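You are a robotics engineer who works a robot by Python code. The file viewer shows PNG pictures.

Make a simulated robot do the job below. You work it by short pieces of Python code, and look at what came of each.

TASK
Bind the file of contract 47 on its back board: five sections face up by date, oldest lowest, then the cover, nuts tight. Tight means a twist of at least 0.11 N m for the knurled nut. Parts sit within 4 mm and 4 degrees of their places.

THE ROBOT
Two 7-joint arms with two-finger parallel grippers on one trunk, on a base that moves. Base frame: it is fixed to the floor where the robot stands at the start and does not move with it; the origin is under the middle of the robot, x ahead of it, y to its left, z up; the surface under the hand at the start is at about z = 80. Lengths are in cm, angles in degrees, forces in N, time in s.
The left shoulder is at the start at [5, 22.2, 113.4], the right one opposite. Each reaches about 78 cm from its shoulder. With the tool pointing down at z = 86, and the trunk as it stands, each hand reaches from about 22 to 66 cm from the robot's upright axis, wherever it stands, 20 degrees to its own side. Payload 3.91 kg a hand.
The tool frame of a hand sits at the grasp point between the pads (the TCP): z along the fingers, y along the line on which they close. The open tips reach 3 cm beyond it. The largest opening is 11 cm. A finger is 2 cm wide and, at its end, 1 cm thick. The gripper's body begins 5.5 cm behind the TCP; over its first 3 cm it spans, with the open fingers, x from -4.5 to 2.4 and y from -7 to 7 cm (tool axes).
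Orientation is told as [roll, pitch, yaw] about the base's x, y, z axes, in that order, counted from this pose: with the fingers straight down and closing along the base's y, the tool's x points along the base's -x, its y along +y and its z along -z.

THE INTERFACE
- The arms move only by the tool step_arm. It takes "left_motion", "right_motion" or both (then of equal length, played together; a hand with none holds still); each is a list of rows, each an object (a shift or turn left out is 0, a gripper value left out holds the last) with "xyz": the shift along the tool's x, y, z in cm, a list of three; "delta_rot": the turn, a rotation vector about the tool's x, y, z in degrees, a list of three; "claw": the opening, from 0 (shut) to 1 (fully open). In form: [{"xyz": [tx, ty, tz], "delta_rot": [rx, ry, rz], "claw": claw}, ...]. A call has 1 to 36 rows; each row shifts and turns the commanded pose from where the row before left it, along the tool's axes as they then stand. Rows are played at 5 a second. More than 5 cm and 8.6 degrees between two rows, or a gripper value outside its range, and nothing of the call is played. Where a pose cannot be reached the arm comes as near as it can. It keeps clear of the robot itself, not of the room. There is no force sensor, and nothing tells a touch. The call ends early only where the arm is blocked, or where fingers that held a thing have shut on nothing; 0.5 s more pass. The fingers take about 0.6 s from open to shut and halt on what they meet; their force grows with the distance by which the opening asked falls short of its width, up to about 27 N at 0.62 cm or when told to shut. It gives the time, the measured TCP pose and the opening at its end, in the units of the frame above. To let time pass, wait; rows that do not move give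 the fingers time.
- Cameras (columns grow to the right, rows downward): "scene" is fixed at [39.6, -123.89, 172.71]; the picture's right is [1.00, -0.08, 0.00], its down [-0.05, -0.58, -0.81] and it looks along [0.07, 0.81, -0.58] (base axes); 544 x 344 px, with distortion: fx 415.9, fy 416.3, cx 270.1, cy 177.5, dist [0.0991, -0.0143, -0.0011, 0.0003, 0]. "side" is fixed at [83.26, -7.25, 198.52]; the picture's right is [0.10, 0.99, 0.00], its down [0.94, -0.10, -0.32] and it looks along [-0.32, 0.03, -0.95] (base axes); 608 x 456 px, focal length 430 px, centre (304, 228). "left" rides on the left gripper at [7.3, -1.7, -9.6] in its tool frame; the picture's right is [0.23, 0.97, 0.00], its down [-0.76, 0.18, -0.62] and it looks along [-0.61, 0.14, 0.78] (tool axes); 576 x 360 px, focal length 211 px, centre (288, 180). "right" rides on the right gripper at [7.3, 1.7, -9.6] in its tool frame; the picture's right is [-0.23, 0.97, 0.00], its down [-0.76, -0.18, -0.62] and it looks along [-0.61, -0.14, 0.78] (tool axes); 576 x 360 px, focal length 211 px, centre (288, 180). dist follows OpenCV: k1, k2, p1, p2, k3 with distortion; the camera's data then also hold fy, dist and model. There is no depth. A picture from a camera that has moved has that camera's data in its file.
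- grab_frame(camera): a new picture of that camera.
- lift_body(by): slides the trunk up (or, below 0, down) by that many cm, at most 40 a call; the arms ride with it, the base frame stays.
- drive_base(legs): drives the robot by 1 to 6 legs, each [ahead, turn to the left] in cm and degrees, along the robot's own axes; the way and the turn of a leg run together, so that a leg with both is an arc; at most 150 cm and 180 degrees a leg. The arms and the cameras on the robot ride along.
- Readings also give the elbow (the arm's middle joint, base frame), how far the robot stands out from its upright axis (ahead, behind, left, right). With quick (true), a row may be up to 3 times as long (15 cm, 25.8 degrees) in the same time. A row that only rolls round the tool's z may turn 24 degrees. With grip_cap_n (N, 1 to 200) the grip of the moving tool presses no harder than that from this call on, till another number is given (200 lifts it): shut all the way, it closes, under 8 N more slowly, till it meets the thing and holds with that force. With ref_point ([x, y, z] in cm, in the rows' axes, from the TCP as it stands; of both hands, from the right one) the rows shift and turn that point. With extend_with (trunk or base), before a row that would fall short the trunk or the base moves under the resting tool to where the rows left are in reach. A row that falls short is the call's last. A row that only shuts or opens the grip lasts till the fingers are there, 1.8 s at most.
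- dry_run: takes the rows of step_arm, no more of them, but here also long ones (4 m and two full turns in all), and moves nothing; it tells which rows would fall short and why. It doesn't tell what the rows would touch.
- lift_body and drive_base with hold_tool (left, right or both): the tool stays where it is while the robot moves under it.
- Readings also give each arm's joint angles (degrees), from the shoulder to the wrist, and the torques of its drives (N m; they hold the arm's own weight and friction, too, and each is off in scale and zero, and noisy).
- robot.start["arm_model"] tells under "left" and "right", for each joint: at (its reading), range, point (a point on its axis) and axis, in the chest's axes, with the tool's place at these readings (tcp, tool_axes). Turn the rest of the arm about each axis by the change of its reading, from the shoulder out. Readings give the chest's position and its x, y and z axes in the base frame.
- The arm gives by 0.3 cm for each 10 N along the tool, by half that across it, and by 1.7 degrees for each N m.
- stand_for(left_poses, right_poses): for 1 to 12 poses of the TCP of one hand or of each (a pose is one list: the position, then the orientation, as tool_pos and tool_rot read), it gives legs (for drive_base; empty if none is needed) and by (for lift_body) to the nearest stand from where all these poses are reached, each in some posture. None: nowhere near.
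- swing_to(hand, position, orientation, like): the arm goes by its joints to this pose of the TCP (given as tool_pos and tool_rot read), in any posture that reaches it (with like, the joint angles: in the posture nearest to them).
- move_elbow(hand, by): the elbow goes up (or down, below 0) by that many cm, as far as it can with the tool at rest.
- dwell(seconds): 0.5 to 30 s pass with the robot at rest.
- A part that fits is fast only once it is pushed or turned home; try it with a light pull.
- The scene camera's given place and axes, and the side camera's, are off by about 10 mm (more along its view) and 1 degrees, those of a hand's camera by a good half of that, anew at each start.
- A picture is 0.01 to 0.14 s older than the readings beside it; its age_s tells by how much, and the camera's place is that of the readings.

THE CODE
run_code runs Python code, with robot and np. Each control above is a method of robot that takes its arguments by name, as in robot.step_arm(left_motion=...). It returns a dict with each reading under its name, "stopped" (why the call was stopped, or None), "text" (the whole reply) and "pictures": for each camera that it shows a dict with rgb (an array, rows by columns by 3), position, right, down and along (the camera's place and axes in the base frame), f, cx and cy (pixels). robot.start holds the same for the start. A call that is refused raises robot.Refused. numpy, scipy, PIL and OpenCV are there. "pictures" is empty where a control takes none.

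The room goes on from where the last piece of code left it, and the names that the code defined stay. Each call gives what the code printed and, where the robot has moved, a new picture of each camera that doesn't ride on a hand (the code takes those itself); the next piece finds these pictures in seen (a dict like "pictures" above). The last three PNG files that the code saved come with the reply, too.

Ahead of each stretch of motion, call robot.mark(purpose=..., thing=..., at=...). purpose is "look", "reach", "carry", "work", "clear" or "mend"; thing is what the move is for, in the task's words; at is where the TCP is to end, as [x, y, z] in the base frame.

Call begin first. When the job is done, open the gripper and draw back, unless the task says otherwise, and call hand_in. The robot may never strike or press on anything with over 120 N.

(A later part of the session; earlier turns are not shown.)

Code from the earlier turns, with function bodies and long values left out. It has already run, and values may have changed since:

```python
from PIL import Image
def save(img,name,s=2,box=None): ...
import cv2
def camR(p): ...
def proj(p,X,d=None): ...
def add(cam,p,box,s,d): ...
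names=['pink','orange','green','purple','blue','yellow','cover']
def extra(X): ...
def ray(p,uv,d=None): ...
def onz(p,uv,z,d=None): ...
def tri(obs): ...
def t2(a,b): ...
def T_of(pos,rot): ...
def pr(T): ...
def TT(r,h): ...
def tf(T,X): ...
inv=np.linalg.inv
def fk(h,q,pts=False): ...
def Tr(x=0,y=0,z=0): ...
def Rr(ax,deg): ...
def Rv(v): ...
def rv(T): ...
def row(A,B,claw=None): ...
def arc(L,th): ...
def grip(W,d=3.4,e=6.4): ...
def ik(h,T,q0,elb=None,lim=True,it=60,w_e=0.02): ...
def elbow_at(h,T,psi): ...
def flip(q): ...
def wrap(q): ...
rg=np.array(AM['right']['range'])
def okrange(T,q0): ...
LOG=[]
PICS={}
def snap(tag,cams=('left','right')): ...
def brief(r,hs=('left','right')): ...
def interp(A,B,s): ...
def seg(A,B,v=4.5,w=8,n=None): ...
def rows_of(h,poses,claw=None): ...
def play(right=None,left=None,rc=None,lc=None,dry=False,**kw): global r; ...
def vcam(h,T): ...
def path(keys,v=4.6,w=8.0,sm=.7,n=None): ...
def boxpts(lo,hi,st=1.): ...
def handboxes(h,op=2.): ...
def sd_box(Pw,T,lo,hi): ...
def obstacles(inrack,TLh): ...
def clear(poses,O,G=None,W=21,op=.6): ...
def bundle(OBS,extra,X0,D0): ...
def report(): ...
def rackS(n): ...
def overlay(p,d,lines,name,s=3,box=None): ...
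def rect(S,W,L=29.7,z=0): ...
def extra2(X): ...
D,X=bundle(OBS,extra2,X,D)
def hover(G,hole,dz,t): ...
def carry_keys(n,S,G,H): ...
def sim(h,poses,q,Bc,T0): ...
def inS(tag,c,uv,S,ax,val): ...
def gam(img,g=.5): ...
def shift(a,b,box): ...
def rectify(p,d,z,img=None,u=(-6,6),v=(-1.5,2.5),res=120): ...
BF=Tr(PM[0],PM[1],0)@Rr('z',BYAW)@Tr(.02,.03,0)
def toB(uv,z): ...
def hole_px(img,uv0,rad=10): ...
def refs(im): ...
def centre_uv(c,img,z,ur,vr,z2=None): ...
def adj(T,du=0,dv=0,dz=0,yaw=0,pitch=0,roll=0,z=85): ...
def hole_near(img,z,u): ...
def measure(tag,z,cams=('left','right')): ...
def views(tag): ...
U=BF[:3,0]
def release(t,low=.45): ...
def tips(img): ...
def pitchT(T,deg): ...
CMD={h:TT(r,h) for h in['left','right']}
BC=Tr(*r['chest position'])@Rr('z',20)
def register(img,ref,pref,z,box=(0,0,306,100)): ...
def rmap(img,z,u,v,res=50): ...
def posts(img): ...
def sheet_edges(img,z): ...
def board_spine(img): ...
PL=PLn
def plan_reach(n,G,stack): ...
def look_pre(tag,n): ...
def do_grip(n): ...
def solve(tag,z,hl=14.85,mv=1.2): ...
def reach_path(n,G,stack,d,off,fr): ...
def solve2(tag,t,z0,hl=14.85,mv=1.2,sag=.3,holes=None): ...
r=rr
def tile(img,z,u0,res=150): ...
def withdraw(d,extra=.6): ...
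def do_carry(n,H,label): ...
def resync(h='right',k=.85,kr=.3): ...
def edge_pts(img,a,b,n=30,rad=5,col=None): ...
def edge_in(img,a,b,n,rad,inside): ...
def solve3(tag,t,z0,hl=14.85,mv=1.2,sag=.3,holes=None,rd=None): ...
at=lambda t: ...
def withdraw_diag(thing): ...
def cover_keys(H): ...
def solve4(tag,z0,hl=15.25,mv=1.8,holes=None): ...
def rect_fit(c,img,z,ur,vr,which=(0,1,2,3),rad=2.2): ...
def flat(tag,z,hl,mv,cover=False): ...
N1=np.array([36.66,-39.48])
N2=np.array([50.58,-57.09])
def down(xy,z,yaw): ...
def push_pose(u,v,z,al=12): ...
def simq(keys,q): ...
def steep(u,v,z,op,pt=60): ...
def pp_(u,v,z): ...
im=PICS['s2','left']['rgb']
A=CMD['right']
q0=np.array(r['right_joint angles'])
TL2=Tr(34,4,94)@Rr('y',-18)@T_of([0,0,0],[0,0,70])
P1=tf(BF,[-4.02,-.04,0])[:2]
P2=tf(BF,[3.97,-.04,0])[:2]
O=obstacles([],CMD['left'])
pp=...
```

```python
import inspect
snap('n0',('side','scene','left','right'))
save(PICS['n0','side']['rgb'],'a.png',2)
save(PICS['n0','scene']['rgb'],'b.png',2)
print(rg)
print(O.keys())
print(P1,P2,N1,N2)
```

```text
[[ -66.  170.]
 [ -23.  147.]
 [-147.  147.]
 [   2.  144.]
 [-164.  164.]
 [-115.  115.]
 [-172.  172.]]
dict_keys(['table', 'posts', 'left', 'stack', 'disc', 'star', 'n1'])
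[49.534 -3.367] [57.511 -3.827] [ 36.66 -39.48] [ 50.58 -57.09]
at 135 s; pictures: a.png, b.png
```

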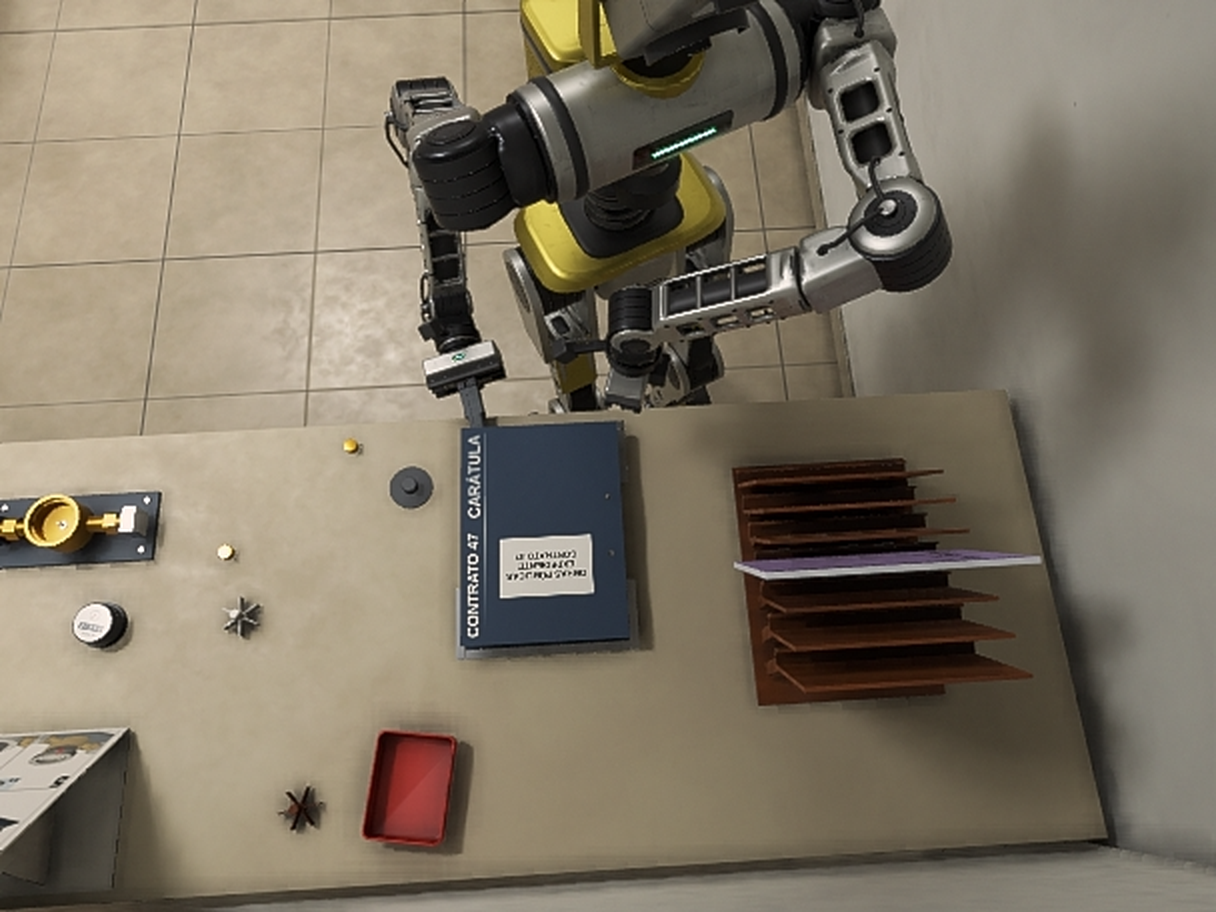

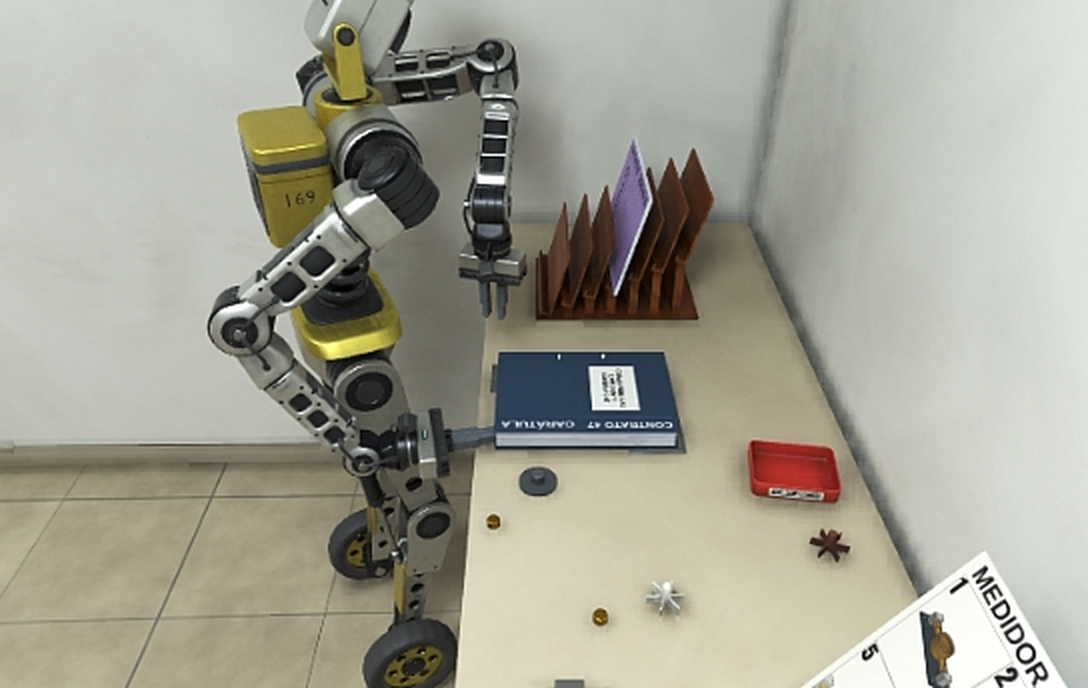

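```python
A=CMD['right'].copy();q0=np.array(r['right_joint angles'])
K1=Tr(-2.2,-1.5,.8)@A
for yw in (60,80,95):
  for sh in (.4,.55):
    E=down(N2,88,yw); M=interp(K1,E,sh-.15); M[:3,3]=interp(K1,E,sh)[:3,3]+[0,0,3.5]
    pp=path([A,K1,M,E,down(N2,85.5,yw)],sm=.4)
    qs,er,el=sim('right',pp,q0,BC,A)
    print(yw,sh,len(pp),clear(pp[2:],O,op=4),qs[-1].round(),el[-1].round(),er.max().round(2),qs[:,0].min().round(),qs[:,1].max().round())
    for y2 in (180,200):
        p2=path([down(N2,83,yw),down(N2,89,yw),down(P2,91,y2),down(P2,88,y2)])
        q2,e2,l2=sim('right',p2,qs[-1],BC,pp[-1]);print('    ',y2,len(p2),q2[-1].round(),l2[-1].round(),e2.max().round(2),q2[:,5].min().round())
```

```text
60 0.4 20 {'table': (2.8, 17), 'posts': (24.5, 0), 'left': (20.3, 0), 'stack': (2.5, 0), 'disc': (1.9, 1), 'star': (2.9, 17), 'n1': (4.0, 2)} [-27.  51.  49.  61.  53. -86. -92.] [ 27. -40. 107.] 0.89 -66.0 51.0
     180 18 [  24.   37.  -35.  107.   44. -103. -121.] [ 42. -27. 102.] 0.0 -107.0
     200 20 [  25.   38.  -37.  107.   46. -102. -140.] [ 42. -28. 102.] 0.0 -105.0
60 0.55 20 {'table': (2.2, 0), 'posts': (23.9, 0), 'left': (20.3, 0), 'stack': (1.6, 0), 'disc': (1.5, 1), 'star': (2.9, 17), 'n1': (3.2, 3)} [-25.  51.  51.  61.  51. -88. -93.] [ 27. -40. 107.] 0.6 -66.0 51.0
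     180 18 [  23.   36.  -33.  107.   43. -104. -122.] [ 41. -27. 101.] 0.0 -108.0
     200 20 [  24.   38.  -36.  107.   45. -103. -141.] [ 42. -28. 102.] 0.0 -106.0
80 0.4 18 {'table': (2.8, 15), 'posts': (25.1, 0), 'left': (20.5, 0), 'stack': (3.3, 0), 'disc': (1.9, 0), 'star': (2.8, 15), 'n1': (4.1, 1)} [ -44.   61.   40.   61.   76.  -74. -106.] [ 27. -43. 113.] 2.38 -66.0 61.0
     180 15 [-66. 147.  26. 107.  95. -35. -96.] [ 53. -22. 132.] 4.14 -80.0
     200 18 [ -66.  147.   26.  107.   95.  -35. -116.] [ 53. -22. 132.] 4.15 -79.0
80 0.55 18 {'table': (2.4, 0), 'posts': (24.4, 0), 'left': (20.4, 0), 'stack': (2.2, 0), 'disc': (1.4, 1), 'star': (2.8, 15), 'n1': (3.3, 2)} [ -42.   60.   41.   61.   73.  -75. -107.] [ 27. -43. 112.] 2.58 -66.0 60.0
     180 15 [-66. 147.  26. 107.  95. -35. -96.] [ 53. -22. 132.] 4.14 -81.0
     200 18 [ -66.  147.   26.  107.   95.  -35. -116.] [ 53. -22. 132.] 4.15 -81.0
95 0.4 17 {'table': (2.8, 14), 'posts': (25.3, 0), 'left': (20.6, 0), 'stack': (3.7, 0), 'disc': (2.0, 0), 'star': (2.9, 14), 'n1': (4.2, 1)} [ -45.   62.   40.   61.   77.  -73. -121.] [ 27. -43. 113.] 5.9 -66.0 62.0
     180 15 [-66. 147.  26. 107.  95. -35. -96.] [ 53. -22. 132.] 4.14 -79.0
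     200 16 [ -66.  147.   26.  107.   95.  -35. -116.] [ 53. -22. 132.] 4.15 -79.0
95 0.55 17 {'table': (2.5, 0), 'posts': (24.6, 0), 'left': (20.5, 0), 'stack': (2.5, 0), 'disc': (1.5, 1), 'star': (2.9, 14), 'n1': (3.4, 2)} [ -44.   61.   40.   61.   75.  -74. -121.] [ 27. -43. 113.] 6.46 -66.0 61.0
     180 15 [-66. 147.  26. 107.  95. -35. -96.] [ 53. -22. 132.] 4.14 -80.0
     200 16 [ -66.  147.   26.  107.   95.  -35. -116.] [ 53. -22. 132.] 4.15 -80.0
at 135 s; pictures: none, as the robot has not moved
```

```python
yw=60;sh=.45
K1=Tr(-2.5,-1.2,1.2)@A
E=down(N2,88.5,yw); M=interp(K1,E,sh-.15); M[:3,3]=interp(K1,E,sh)[:3,3]+[0,0,4.5]
pp=path([A,K1,M,E,down(N2,85.5,yw)],sm=.4)
qs,er,el=sim('right',pp,q0,BC,A)
print(len(pp),clear(pp[1:],O,op=1),clear(pp[6:],O,op=4),qs[-1].round(),el[-1].round(),er.round(2))
lp=path([CMD['left'],TL2],n=len(pp))
rc=np.clip((np.arange(len(pp))-6)/9,0,1)*4.0/11
print(play(right=pp,left=lp,rc=rc,dry=True))
for T in pp[:8]: print(pr(T))
```

```text
20 {'table': (2.8, 18), 'posts': (23.5, 0), 'left': (19.6, 0), 'stack': (0.3, 0), 'disc': (2.9, 1), 'star': (4.1, 18), 'n1': (5.9, 3)} {'table': (2.8, 13), 'posts': (31.3, 0), 'left': (21.8, 2), 'stack': (11.6, 0), 'disc': (7.6, 0), 'star': (2.9, 13), 'n1': (6.3, 0)} [-34.  56.  45.  61.  63. -81. -89.] [ 27. -42. 110.] [0.   0.   1.02 1.18 1.05 1.02 0.58 0.   0.   0.   0.   0.   0.   0.   0.   0.   0.   0.   0.   0.  ]
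every row is in reach
(array([ 33.029, -22.244,  82.525]), array([-86.551,  81.19 , 101.288]))
(array([ 33.93 , -25.405,  84.119]), array([-74.878,  75.923, 107.754]))
(array([ 35.46 , -28.319,  85.442]), array([-68.052,  70.442, 109.23 ]))
(array([ 36.991, -31.232,  86.764]), array([-62.988,  64.947, 108.854]))
(array([ 38.522, -34.146,  88.086]), array([-58.698,  59.481, 107.588]))
(array([ 40.007, -36.971,  89.318]), array([-54.783,  54.072, 105.8  ]))
(array([ 41.046, -38.949,  89.682]), array([-51.049,  48.739, 103.655]))
(array([ 41.853, -40.484,  89.59 ]), array([-47.386,  43.504, 101.233]))
at 135 s; pictures: scene, side
```

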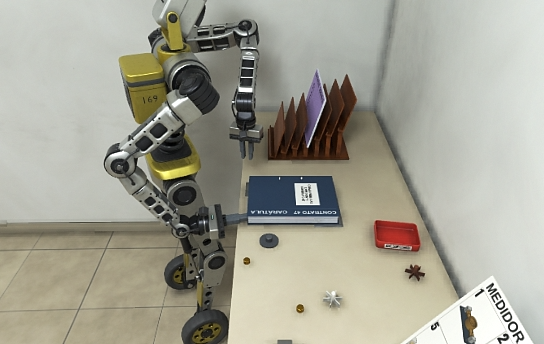

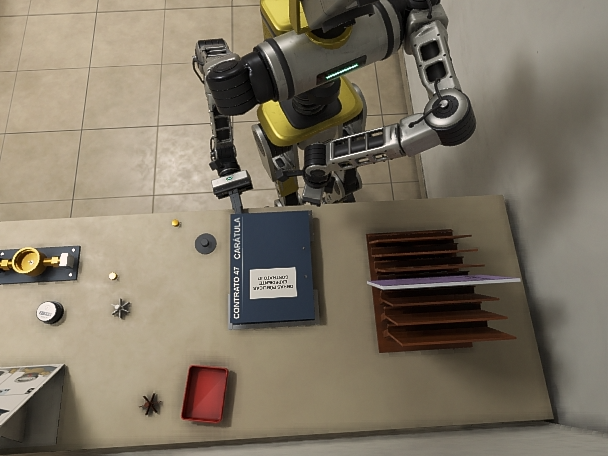

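```python
print(O['stack'][0][1:], pr(O['stack'][0][0]))
for k1 in [(-2.5,-1.2,1.2),(-2.5,-3,1.5),(-2.2,-4,1.5),(-2.2,-4,1.),(-3,-4,1)]:
  for sh,up in ((.45,4),(.55,4),(.55,3)):
    K1=Tr(*k1)@A
    E=down(N2,88,yw); M=interp(K1,E,sh-.15); M[:3,3]=interp(K1,E,sh)[:3,3]+[0,0,up]
    pp=path([A,K1,M,E,down(N2,85.5,yw)],sm=.4)
    qs,er,el=sim('right',pp,q0,BC,A)
    c=clear(pp,O,op=0)
    print(k1,sh,up,len(pp),{k:c[k] for k in('table','stack','disc','n1')},qs[-1].round(),el[-1].round(),er.max().round(2))
```

```text
([-15.5, -20.6, 79], [15.4, 1.8, 83.8]) (array([53.55 , -3.559,  0.   ]), array([180. ,   0. , 176.7]))
(-2.5, -1.2, 1.2) 0.45 4 20 {'table': (1.6, 0), 'stack': (0.4, 1), 'disc': (2.8, 3), 'n1': (5.5, 4)} [-31.  54.  47.  61.  58. -84. -91.] [ 27. -41. 109.] 1.03
(-2.5, -1.2, 1.2) 0.55 4 20 {'table': (1.6, 0), 'stack': (0.5, 1), 'disc': (2.4, 3), 'n1': (5.3, 5)} [-29.  53.  48.  61.  56. -85. -91.] [ 27. -41. 108.] 0.9
(-2.5, -1.2, 1.2) 0.55 3 20 {'table': (1.5, 0), 'stack': (0.5, 1), 'disc': (2.0, 3), 'n1': (4.8, 5)} [-26.  51.  50.  61.  51. -87. -93.] [ 27. -40. 107.] 0.69
(-2.5, -3, 1.5) 0.45 4 20 {'table': (1.4, 0), 'stack': (0.5, 0), 'disc': (3.0, 3), 'n1': (5.5, 4)} [-35.  56.  45.  61.  64. -81. -89.] [ 27. -42. 110.] 1.06
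(-2.5, -3, 1.5) 0.55 4 20 {'table': (1.4, 0), 'stack': (0.5, 0), 'disc': (2.6, 3), 'n1': (5.1, 5)} [-33.  55.  46.  61.  61. -82. -90.] [ 27. -42. 109.] 0.95
(-2.5, -3, 1.5) 0.55 3 20 {'table': (1.4, 0), 'stack': (0.5, 0), 'disc': (2.2, 4), 'n1': (4.5, 5)} [-29.  53.  48.  61.  56. -85. -91.] [ 27. -41. 108.] 0.78
(-2.2, -4, 1.5) 0.45 4 20 {'table': (1.3, 0), 'stack': (0.2, 0), 'disc': (2.8, 3), 'n1': (5.3, 4)} [-35.  56.  45.  61.  64. -81. -89.] [ 27. -42. 110.] 1.01
(-2.2, -4, 1.5) 0.55 4 20 {'table': (1.3, 0), 'stack': (0.3, 0), 'disc': (2.5, 3), 'n1': (4.8, 5)} [-33.  55.  46.  61.  61. -82. -90.] [ 27. -42. 109.] 0.89
(-2.2, -4, 1.5) 0.55 3 20 {'table': (1.3, 0), 'stack': (0.3, 0), 'disc': (2.1, 4), 'n1': (4.3, 5)} [-29.  53.  48.  61.  56. -85. -91.] [ 27. -41. 108.] 0.71
(-2.2, -4, 1.0) 0.45 4 20 {'table': (1.0, 0), 'stack': (0.3, 0), 'disc': (2.5, 3), 'n1': (5.0, 4)} [-33.  55.  46.  61.  61. -82. -90.] [ 27. -41. 109.] 0.93
(-2.2, -4, 1.0) 0.55 4 20 {'table': (1.0, 0), 'stack': (0.3, 0), 'disc': (2.2, 3), 'n1': (4.5, 5)} [-31.  54.  47.  61.  58. -84. -91.] [ 27. -41. 109.] 0.8
(-2.2, -4, 1.0) 0.55 3 20 {'table': (1.0, 0), 'stack': (0.3, 0), 'disc': (1.8, 4), 'n1': (4.0, 5)} [-27.  52.  49.  61.  54. -86. -92.] [ 27. -40. 108.] 0.61
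(-3, -4, 1) 0.45 4 20 {'table': (1.0, 0), 'stack': (0.5, 0), 'disc': (2.9, 3), 'n1': (5.0, 4)} [-36.  57.  44.  61.  66. -80. -88.] [ 27. -42. 110.] 1.07
(-3, -4, 1) 0.55 4 20 {'table': (1.0, 0), 'stack': (0.6, 0), 'disc': (2.5, 4), 'n1': (4.5, 5)} [-34.  56.  45.  61.  63. -81. -89.] [ 27. -42. 110.] 0.95
(-3, -4, 1) 0.55 3 20 {'table': (1.0, 0), 'stack': (0.6, 0), 'disc': (2.1, 4), 'n1': (3.9, 5)} [-30.  53.  47.  61.  58. -84. -91.] [ 27. -41. 109.] 0.76
at 135 s; pictures: none, as the robot has not moved
```

```python
K1=Tr(-2.7,-1.2,1.2)@A;sh=.55
E=down(N2,88,yw); M=interp(K1,E,sh-.15); M[:3,3]=interp(K1,E,sh)[:3,3]+[0,0,3.2]
pp=path([A,K1,M,E,down(N2,85.3,yw)],sm=.4)
lp=path([CMD['left'],TL2],n=len(pp))
rc=np.clip((np.arange(len(pp))-6)/9,0,1)*4.0/11
t=play(right=pp,left=lp,rc=rc,dry=True);print(t)
assert 'every row is in reach' in t
robot.mark(purpose='reach',thing='knurled nut',at=[N2[0],N2[1],82.9])
play(right=pp,left=lp,rc=rc)
snap('n1')
overlay(PICS['n1','right'],D['right'],[np.array([[N2[0],N2[1],80.87]])],'a.png',3)
save(PICS['n1','left']['rgb'],'b.png',2)
```

```text
every row is in reach
t 139.9 stopped None [12.87, 4.0, 20.0] [12.88, 4.05, 123.56]
right [50.84, -56.9, 85.23] [-0.1, -0.1, 60.1] 3.96 [-26.1, 51.1, 49.3, 61.2, 52.3, -86.5, -92.5] [-0.31, 11.84, 4.34, 3.62, -0.07, -0.02, -0.01] [27.72, -40.27, 107.07]
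  err [ 0.26  0.19 -0.07] [ 0.037 -0.137  0.1  ]
t 139.9 stopped None [12.87, 4.0, 20.0] [12.88, 4.05, 123.56]
left [34.06, 4.12, 94.12] [-17.0, -6.4, 70.8] 1.69 [92.6, -14.5, -116.0, 123.8, -119.3, 76.7, 15.4] [7.79, 1.15, 4.67, 0.84, -0.24, 0.13, 0.01] [39.79, 27.35, 124.0]
  err [0.06 0.12 0.12] [ 0.308 -0.129 -0.109]
at 140 s; pictures: scene, side, a.png, b.png
```

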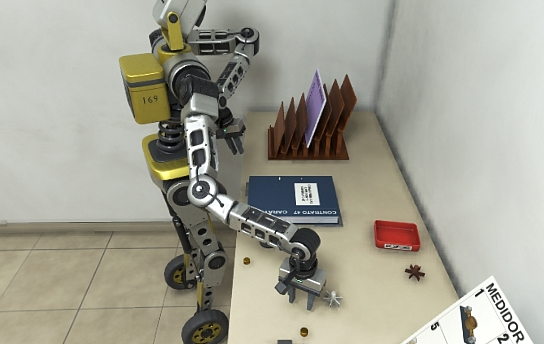

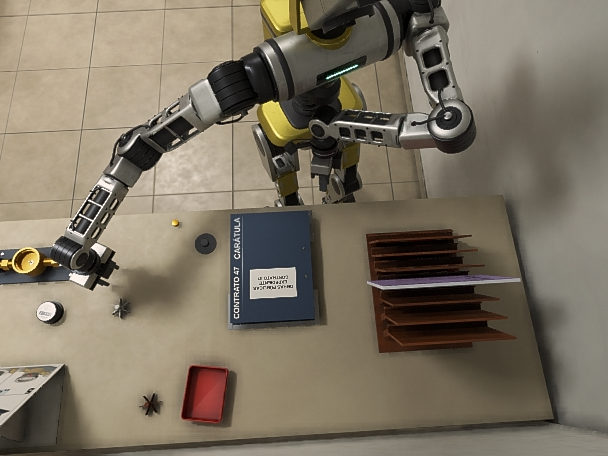

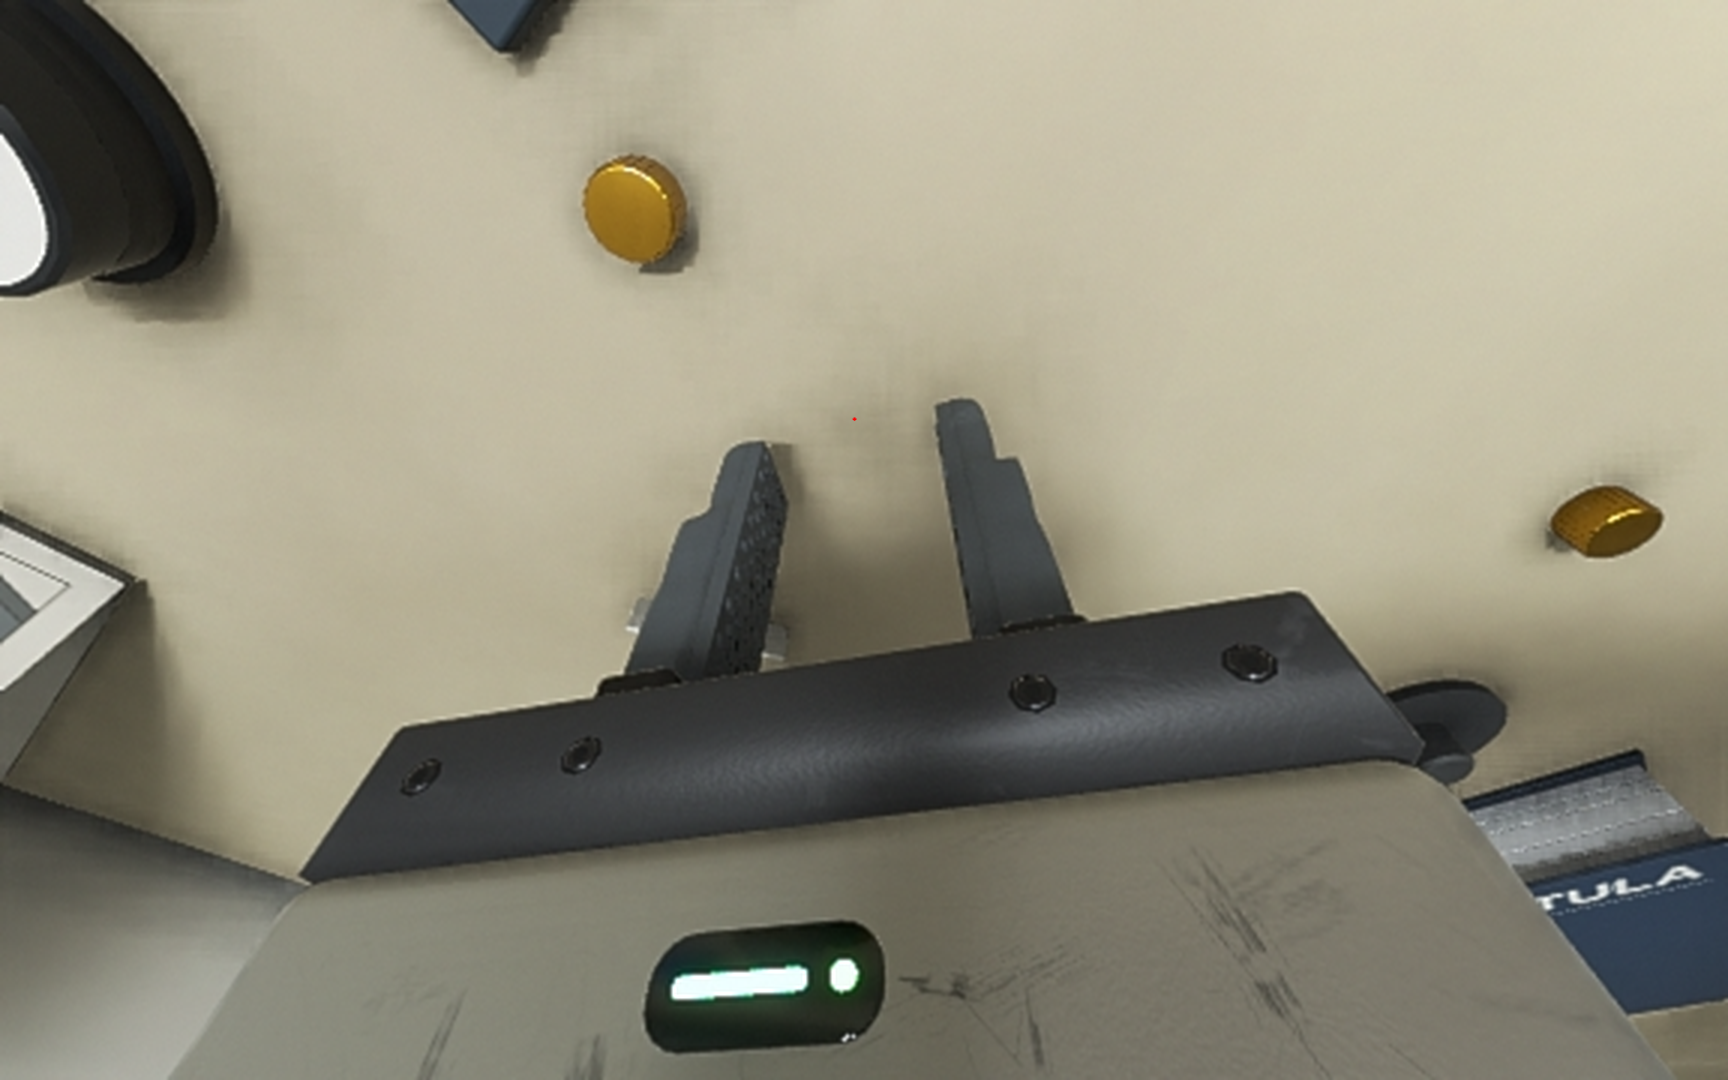

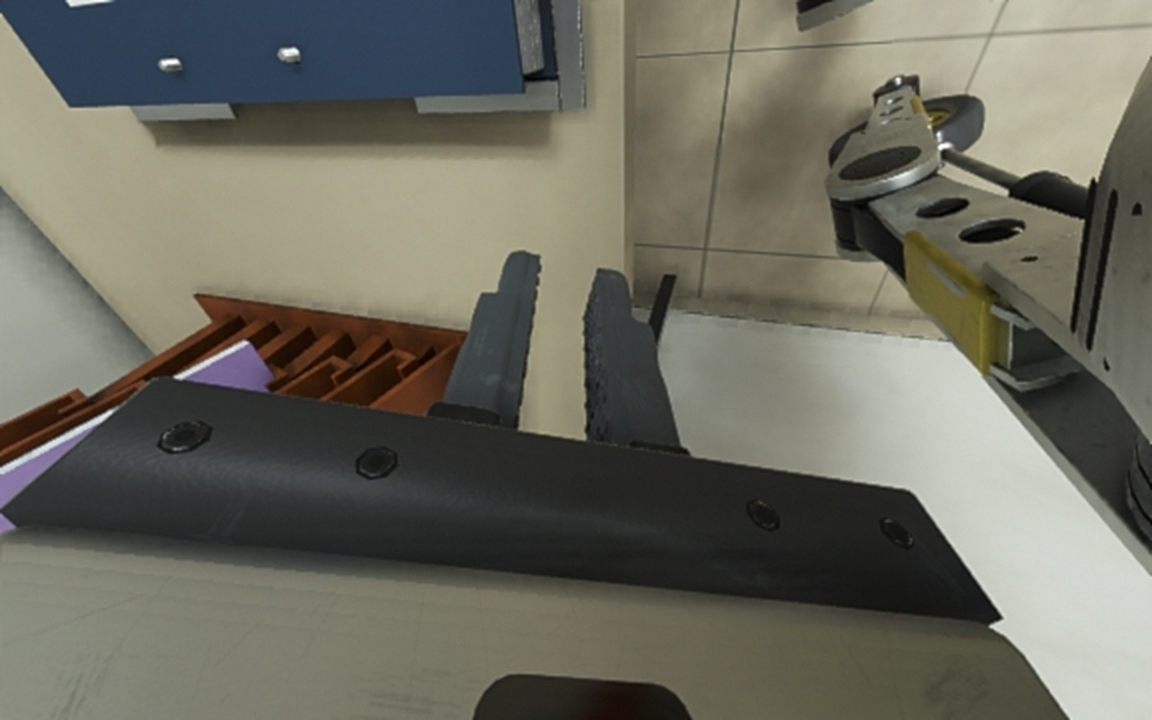

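```python
print(r['text'])
snap('n1',('side','scene'))
for c,box in (('side',(0,190,330,440)),('scene',(220,160,480,344))):
    a=PICS['n0',c]['rgb'];b=PICS['n1',c]['rgb']
    save(np.concatenate([a[box[1]:box[3],box[0]:box[2]],b[box[1]:box[3],box[0]:box[2]]],1),c+'.png',3)
p=PICS['n1','right']
print(onz(p,[(631/3,213/3),(1622/3,533/3)],80.87,D['right']))
print(onz(PICS['n1','scene'],[(304,330.5)],80.87,D['scene']),onz(PICS['n0','scene'],[(300,307.5)],80.87,D['scene']))
save(p['rgb'],'a.png',10,(180,40,245,100))
```

```text
time: 139.9
left_tool_pos: [34.06, 4.12, 94.12]
left_tool_rot: [-17.0, -6.4, 70.8]
left_opening: 1.69
left_joint angles: [92.6, -14.5, -116.0, 123.8, -119.3, 76.7, 15.4]
left_joint torques: [7.79, 1.15, 4.67, 0.84, -0.24, 0.13, 0.01]
left_elbow: [39.79, 27.35, 124.0]
right_tool_pos: [50.84, -56.9, 85.23]
right_tool_rot: [-0.1, -0.1, 60.1]
right_opening: 3.96
right_joint angles: [-26.1, 51.1, 49.3, 61.2, 52.3, -86.5, -92.5]
right_joint torques: [-0.31, 11.84, 4.34, 3.62, -0.07, -0.02, -0.01]
right_elbow: [27.72, -40.27, 107.07]
left joints allow a turn about the tool's z of: [0.0, -190.0]
right joints allow a turn about the tool's z of: [310.0, -80.0]
trunk travel left (down, up): [-47.8, 0.5]
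robot x, y, heading: [12.87, 4.0, 20.0]
stands out: [40.2, 29.3, 29.3, 75.9]
chest position: [12.88, 4.05, 123.56]
chest axes: [[0.9392, 0.3433, -0.0001], [-0.3433, 0.9392, -0.0001], [0.0001, 0.0001, 1.0]]
[[ 50.714 -63.909  80.87 ]
 [ 36.558 -39.021  80.87 ]]
[ 50.756 -63.947  80.87 ] [ 50.585 -57.151  80.87 ]
at 140 s; pictures: side.png, scene.png, a.png
```

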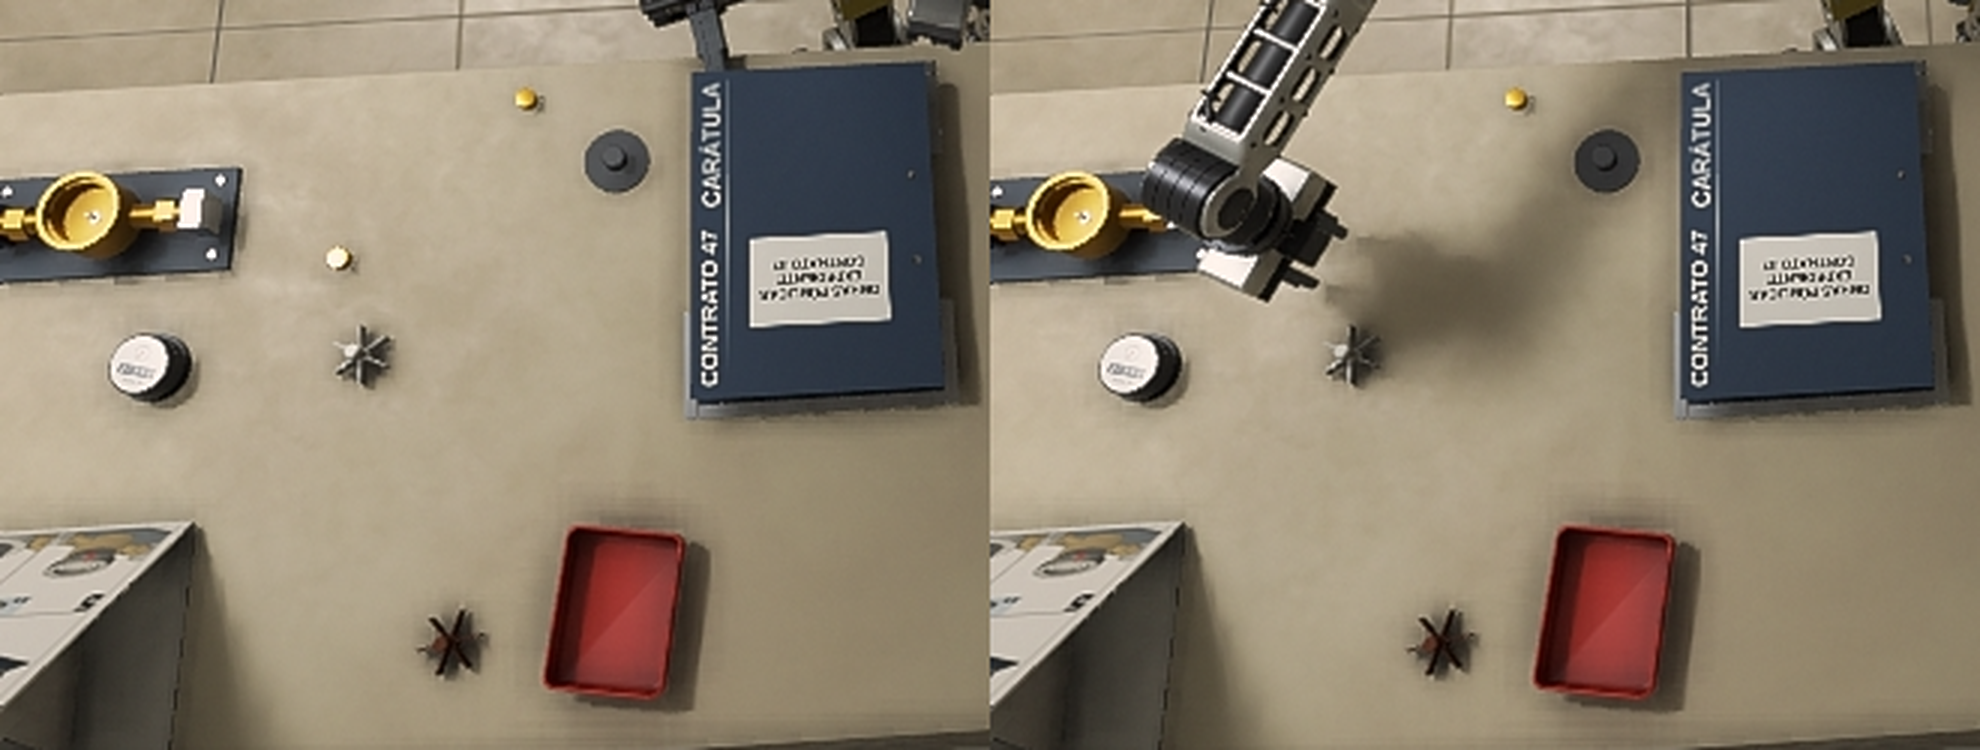

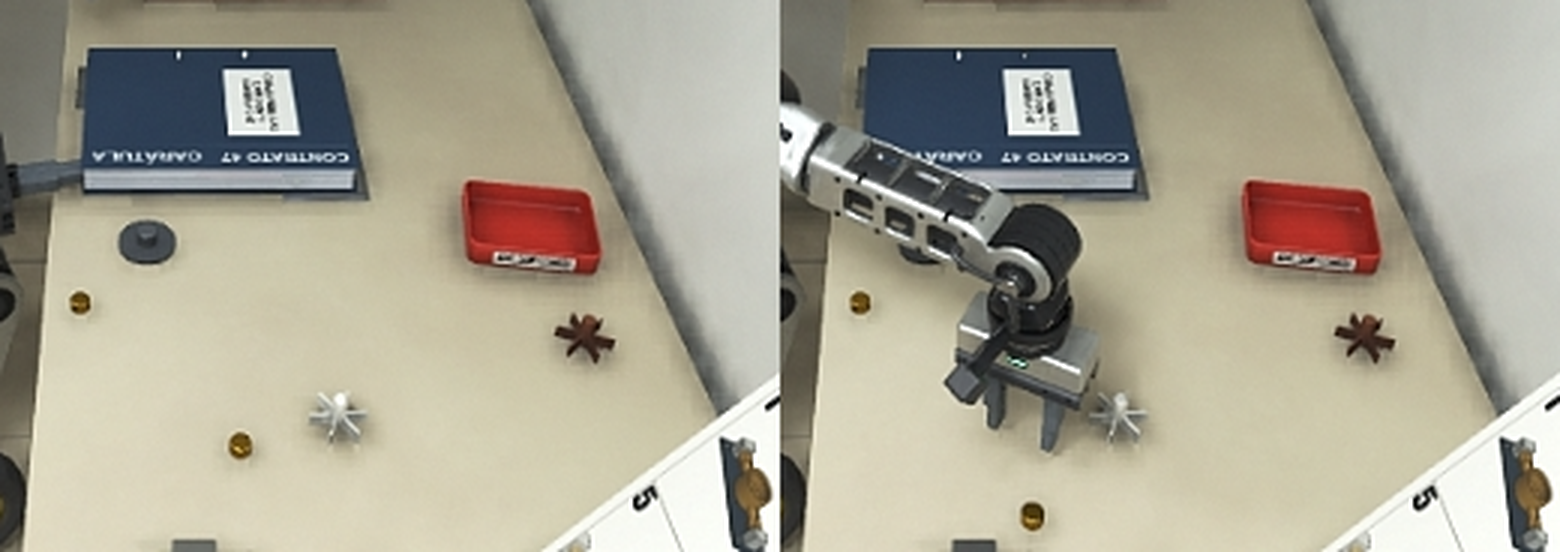

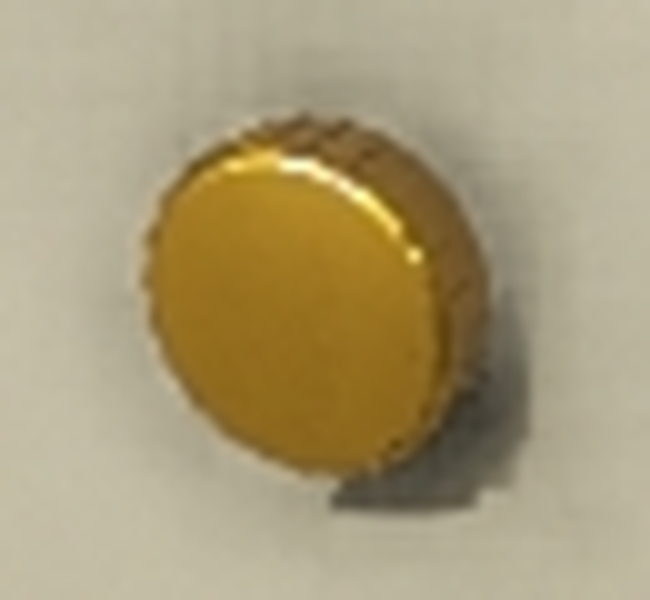

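```python
from scipy.optimize import least_squares
from scipy.spatial import ConvexHull
def yellow(img):
    f=img.astype(float);return (f[...,0]-f[...,2])/(f[...,0]+f[...,2]+12)
def nut_contour(p,box,thr=.35,s=8):
    y=yellow(p['rgb'])[box[1]:box[3],box[0]:box[2]]
    y=cv2.resize(y,None,fx=s,fy=s,interpolation=cv2.INTER_CUBIC)
    cs,_=cv2.findContours((y>thr).astype(np.uint8),cv2.RETR_EXTERNAL,cv2.CHAIN_APPROX_NONE)
    c=max(cs,key=cv2.contourArea)[:,0,:]
    return (c[::4]+.5)/s+box[:2]
def cyl(x,y,R,z0,z1,ch=.08):
    a=np.linspace(0,2*np.pi,72,endpoint=False)
    return np.concatenate([np.c_[x+rr*np.cos(a),y+rr*np.sin(a),0*a+z] for rr,z in((R-ch,z0),(R,z0+ch),(R,z1-ch),(R-ch,z1))])
def sil_res(p,d,pts,c):
    H=ConvexHull(proj(p,pts,d)).equations;return (c@H[:,:2].T+H[:,2]).max(1)
p=PICS['n1','right'];c=nut_contour(p,(180,40,245,100),.3)
f=least_squares(lambda v:sil_res(p,D['right'],cyl(v[0],v[1],v[2],79.7,80.87),c),[50.7,-63.9,1],loss='soft_l1',f_scale=.3);print(f.x,np.std(f.fun))
N2b=f.x[:2].copy()
overlay(p,D['right'],[cyl(*f.x,79.7,80.87)],'a.png',10,(180,40,245,100))
c=nut_contour(p,(505,150,565,195),.4)
f1=least_squares(lambda v:sil_res(p,D['right'],cyl(v[0],v[1],v[2],79.7,v[3]),c),[36.6,-39,1,80.87],loss='soft_l1',f_scale=.3);print(f1.x,np.std(f1.fun))
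overlay(p,D['right'],[cyl(*f1.x[:3],79.7,f1.x[3])],'b.png',10,(505,150,565,195))
print(p['r']['right_tool_pos'],p['r']['right_tool_rot'])
resync('right')
for yw2 in (60,):
    pp=path([CMD['right'],down(N2b,85.3,yw2),down(N2b,82.9,yw2)],sm=.3)
    print(len(pp),play(right=pp,dry=True))
    for z in (85.3,84.3,83):print(z,elbow_at('right',inv(BC)@down(N2b,z,yw2),0)[1])
print(elbow_at('right',inv(BC)@CMD['right'],0)[1])
```

```text
[ 50.8   -63.907   0.967] 0.3849176060961671
[ 36.56  -38.948   0.931  80.855] 0.1952150258617519
Traceback (most recent call last):
  File "code90", line 23, in <module>
    print(p['r']['right_tool_pos'],p['r']['right_tool_rot'])
          ~~~~~~^^^^^^^^^^^^^^^^^^
KeyError: 'right_tool_pos'
at 140 s; pictures: a.png, b.png
```

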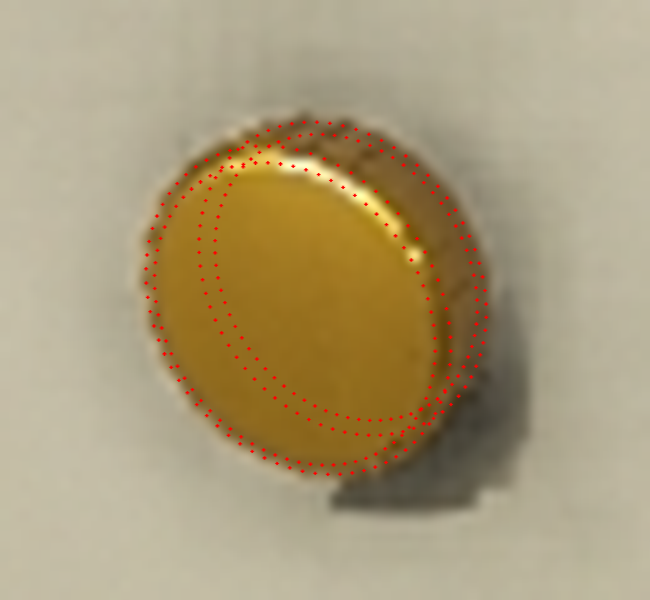

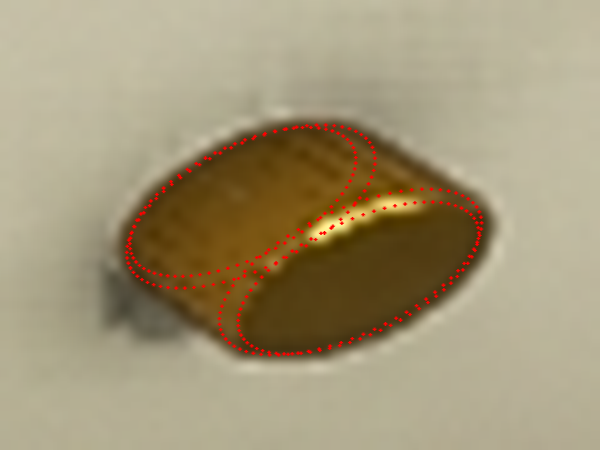

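```python
resync('right')
for yw2 in (60,):
    pp=path([CMD['right'],down(N2b,85.0,yw2),down(N2b,82.9,yw2)],sm=.3)
    print(len(pp),play(right=pp,dry=True))
    for z in (85.3,84.3,83):print(z,elbow_at('right',inv(BC)@down(N2b,z,yw2),0)[1])
print(elbow_at('right',inv(BC)@CMD['right'],0)[1])
q0=np.array(r['right_joint angles'])
qs,er,el=sim('right',pp,q0,BC,CMD['right']);print(qs.round(),er,el.round())
for y2 in (180,200):
    p2=path([down(N2b,83,yw),down(N2b,89,yw),down(P2,91,y2),down(P2,88,y2)])
    q2,e2,l2=sim('right',p2,qs[-1],BC,pp[-1]);print('    ',y2,len(p2),q2[-1].round(),l2[-1].round(),e2.max().round(2),q2[:,5].min().round())
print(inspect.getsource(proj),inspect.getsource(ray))
print(D)
```

```text
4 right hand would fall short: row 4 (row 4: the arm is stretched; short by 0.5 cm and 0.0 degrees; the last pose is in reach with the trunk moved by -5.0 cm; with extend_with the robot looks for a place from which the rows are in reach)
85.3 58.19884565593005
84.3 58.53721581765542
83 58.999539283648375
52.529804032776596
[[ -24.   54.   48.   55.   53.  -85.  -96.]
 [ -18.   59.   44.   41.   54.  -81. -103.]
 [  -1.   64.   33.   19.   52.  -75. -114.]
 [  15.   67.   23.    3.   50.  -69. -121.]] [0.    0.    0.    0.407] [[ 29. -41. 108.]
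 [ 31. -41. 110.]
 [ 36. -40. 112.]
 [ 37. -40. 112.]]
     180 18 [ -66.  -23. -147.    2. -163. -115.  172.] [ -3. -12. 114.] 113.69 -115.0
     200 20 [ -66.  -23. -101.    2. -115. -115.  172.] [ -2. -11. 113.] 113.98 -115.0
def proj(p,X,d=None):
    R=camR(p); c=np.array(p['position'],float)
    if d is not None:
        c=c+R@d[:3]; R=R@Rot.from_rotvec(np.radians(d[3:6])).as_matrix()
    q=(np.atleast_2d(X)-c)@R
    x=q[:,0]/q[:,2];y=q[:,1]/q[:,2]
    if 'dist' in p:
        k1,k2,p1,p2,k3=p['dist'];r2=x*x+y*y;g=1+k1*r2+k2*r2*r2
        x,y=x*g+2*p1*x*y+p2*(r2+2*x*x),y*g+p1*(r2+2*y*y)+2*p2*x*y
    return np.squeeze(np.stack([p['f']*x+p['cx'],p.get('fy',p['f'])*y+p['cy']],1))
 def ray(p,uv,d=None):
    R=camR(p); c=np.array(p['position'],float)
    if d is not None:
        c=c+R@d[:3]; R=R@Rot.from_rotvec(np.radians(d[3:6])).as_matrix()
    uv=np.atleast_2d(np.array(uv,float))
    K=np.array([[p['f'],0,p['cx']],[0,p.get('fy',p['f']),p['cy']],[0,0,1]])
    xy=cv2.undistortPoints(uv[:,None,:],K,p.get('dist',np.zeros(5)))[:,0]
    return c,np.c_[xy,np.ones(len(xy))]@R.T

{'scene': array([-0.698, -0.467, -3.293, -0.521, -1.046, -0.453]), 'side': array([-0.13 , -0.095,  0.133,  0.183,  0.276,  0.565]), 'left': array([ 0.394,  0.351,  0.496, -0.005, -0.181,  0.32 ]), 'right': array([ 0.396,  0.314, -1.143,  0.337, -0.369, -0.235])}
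at 140 s; pictures: scene, side
```

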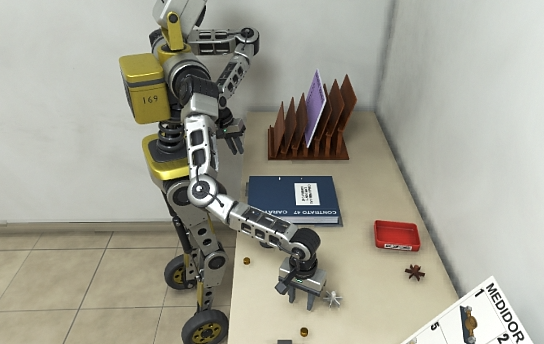

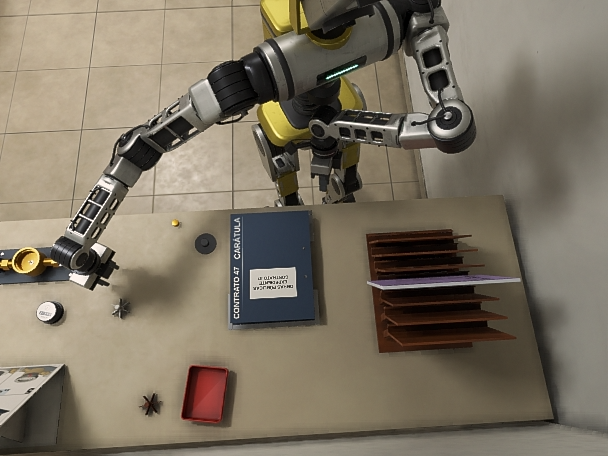

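```python
TLn=TT(r,'left')
def cl_turn(P,TL,z=87.2,op=3.5):
    O2={'left':[(TL,)+b for b in handboxes('left',1.7)]}
    return clear([down(P,z,y) for y in range(0,361,15)],O2,op=op)['left'][0]
N1b=np.array([36.6,-39.2])
for dz in (-5,-7,-9):
    B2=Tr(0,0,dz)@BC
    q,e,p_=ik('right',inv(B2)@CMD['right'],q0)
    TL=Tr(0,0,dz)@TLn
    print(dz,q.round(),'left lowered: clr',cl_turn(P1,TL),cl_turn(P1,TLn),proj(vcam('left',TL),np.array([[*P1,84.2],[*P2,84.2]])).round())
    qs,er,el=sim('right',pp,q,B2,CMD['right']);print('   at nut',qs[-1].round(),el[-1].round())
    p2=path([down(N2b,83,yw),down(N2b,89,yw),down(P2,91,200),down(P2,87.2,200)])
    q2,e2,l2=sim('right',p2,qs[-1],B2,pp[-1]);print('   P2',len(p2),q2[-1].round(),l2[-1].round(),e2.max().round(2),q2[:,5].min().round())
    for y3 in (60,120):
        p3=path([down(P2,87.2,200),down(P2,91,200),down(N1b,90,y3),down(N1b,83,y3)])
        q3,e3,l3=sim('right',p3,q2[-1],B2,p2[-1]);print('   N1',y3,len(p3),q3[-1].round(),l3[-1].round(),e3.max().round(2),q3[:,5].min().round())
        p4=path([down(N1b,83,y3),down(N1b,90,y3),down(P1,91,200),down(P1,87.2,200)])
        q4,e4,l4=sim('right',p4,q3[-1],B2,p3[-1]);print('   P1',len(p4),q4[-1].round(),l4[-1].round(),e4.max().round(2),q4[:,5].min().round())
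```

```text
-5 [-31.  53.  56.  68.  54. -93. -90.] left lowered: clr 2.5 2.7 [[102.  40.]
 [ 36.  43.]]
   at nut [ -15.   65.   42.   32.   56.  -82. -108.] [ 33. -42. 107.]
   P2 20 [  31.   42.  -39.  111.   53. -105. -135.] [ 44. -29. 100.] 0.0 -109.0
   N1 60 21 [-52.  17.  57. 124.  50. -96. -71.] [  9. -32. 101.] 0.0 -111.0
   P1 21 [  24.   43.  -41.  127.   51. -108. -123.] [ 42. -30.  99.] 1.28 -113.0
   N1 120 13 [ -61.   23.   55.  124.   55.  -87. -124.] [  8. -35. 105.] 0.0 -109.0
   P1 13 [  24.   44.  -42.  127.   51. -107. -123.] [ 42. -30.  99.] 1.29 -111.0
-7 [-32.  54.  58.  70.  55. -96. -89.] left lowered: clr 2.9 2.7 [[74. 44.]
 [ 7. 47.]]
   at nut [ -20.   65.   47.   37.   57.  -85. -106.] [ 32. -42. 106.]
   P2 20 [  35.   44.  -41.  113.   57. -107. -133.] [ 45. -29.  99.] 0.0 -111.0
   N1 60 21 [-52.  17.  61. 126.  52. -99. -70.] [  9. -33.  99.] 0.0 -112.0
   P1 21 [  28.   45.  -43.  129.   55. -109. -120.] [ 43. -30.  98.] 2.2 -114.0
   N1 120 13 [ -58.   21.   59.  126.   56.  -94. -126.] [  8. -34. 101.] 0.0 -110.0
   P1 13 [  27.   44.  -42.  129.   55. -110. -121.] [ 43. -30.  98.] 2.2 -113.0
-9 [-34.  55.  61.  71.  56. -99. -88.] left lowered: clr 3.5 2.7 [[ 41.  50.]
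 [-28.  52.]]
   at nut [ -25.   66.   51.   40.   58.  -88. -105.] [ 32. -43. 104.]
   P2 20 [ -61.  139.   35.  114.   99.  -50. -121.] [ 52. -25. 124.] 0.0 -107.0
   N1 60 21 [ 15. 126. -92. 128.  82. -13. -33.] [ 30. -40. 130.] 0.0 -68.0
   P1 21 [ -57.  143.   32.  130.   88.  -46. -100.] [ 51. -24. 126.] 4.29 -59.0
   N1 120 13 [ 19. 127. -94. 128.  83. -16. -95.] [ 29. -41. 130.] 0.0 -70.0
   P1 13 [ -60.  140.   35.  130.   87.  -50. -100.] [ 51. -25. 125.] 4.1 -66.0
at 140 s; pictures: none, as the robot has not moved
```

```python
pp=path([CMD['right'],down(N2b,89.5,yw)],sm=.3)
qs,er,el=sim('right',pp,q0,BC,CMD['right']);print(qs[-1].round())
p2=path([down(N2b,88,yw),down((53,-45),92,95),down(P2,90,195),down(P2,88.2,200)])
q2,e2,l2=sim('right',p2,qs[-1],BC,pp[-1]);print('   P2',len(p2),q2[-1].round(),l2[-1].round(),e2.max().round(2),q2[:,5].min().round())
robot.mark(purpose='reach',thing='knurled nut',at=[N2b[0],N2b[1],82.9])
play(right=pp)
r=robot.lift_body(by=-5);LOG.append(r);brief(r)
for h in('left','right'):CMD[h]=Tr(0,0,-5)@CMD[h]
snap('n2')
overlay(PICS['n2','right'],D['right'],[cyl(*N2b,1,79.7,80.9)[::3]],'a.png',6,(190,80,390,240))
save(PICS['n2','left']['rgb'],'b.png',2)
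```

```text
[ -19.   65.   47.   36.   55.  -85. -107.]
   P2 19 [  25.   39.  -37.  107.   46. -102. -140.] [ 42. -28. 103.] 0.0 -105.0
t 140.9 stopped None [12.87, 4.0, 20.0] [12.86, 4.04, 123.56]
right [50.75, -64.14, 89.64] [-0.2, -0.2, 60.1] 3.96 [-18.4, 65.0, 47.0, 34.8, 55.4, -84.5, -107.6] [0.45, 14.81, 2.72, 3.03, -0.04, 0.11, -0.03] [32.65, -41.86, 112.62]
  err [-0.05  -0.233  0.14 ] [ 0.073 -0.273  0.1  ]
t 142.1 stopped None [12.87, 4.0, 20.0] [12.92, 3.94, 118.6]
left [34.1, 4.05, 89.1] [-17.0, -6.4, 70.8] 1.69 [92.3, -14.4, -116.0, 123.7, -119.4, 76.9, 15.2] [7.31, -0.22, 4.51, 0.45, -0.4, 0.1, 0.07] [39.61, 27.83, 118.92]
right [50.78, -64.02, 84.61] [-0.3, 0.0, 60.1] 3.96 [-18.1, 64.8, 47.1, 35.0, 54.8, -84.5, -107.6] [1.0, 14.59, 2.37, 2.8, -0.05, 0.13, -0.11] [32.23, -41.96, 107.57]
at 142 s; pictures: scene, side, a.png, b.png
```

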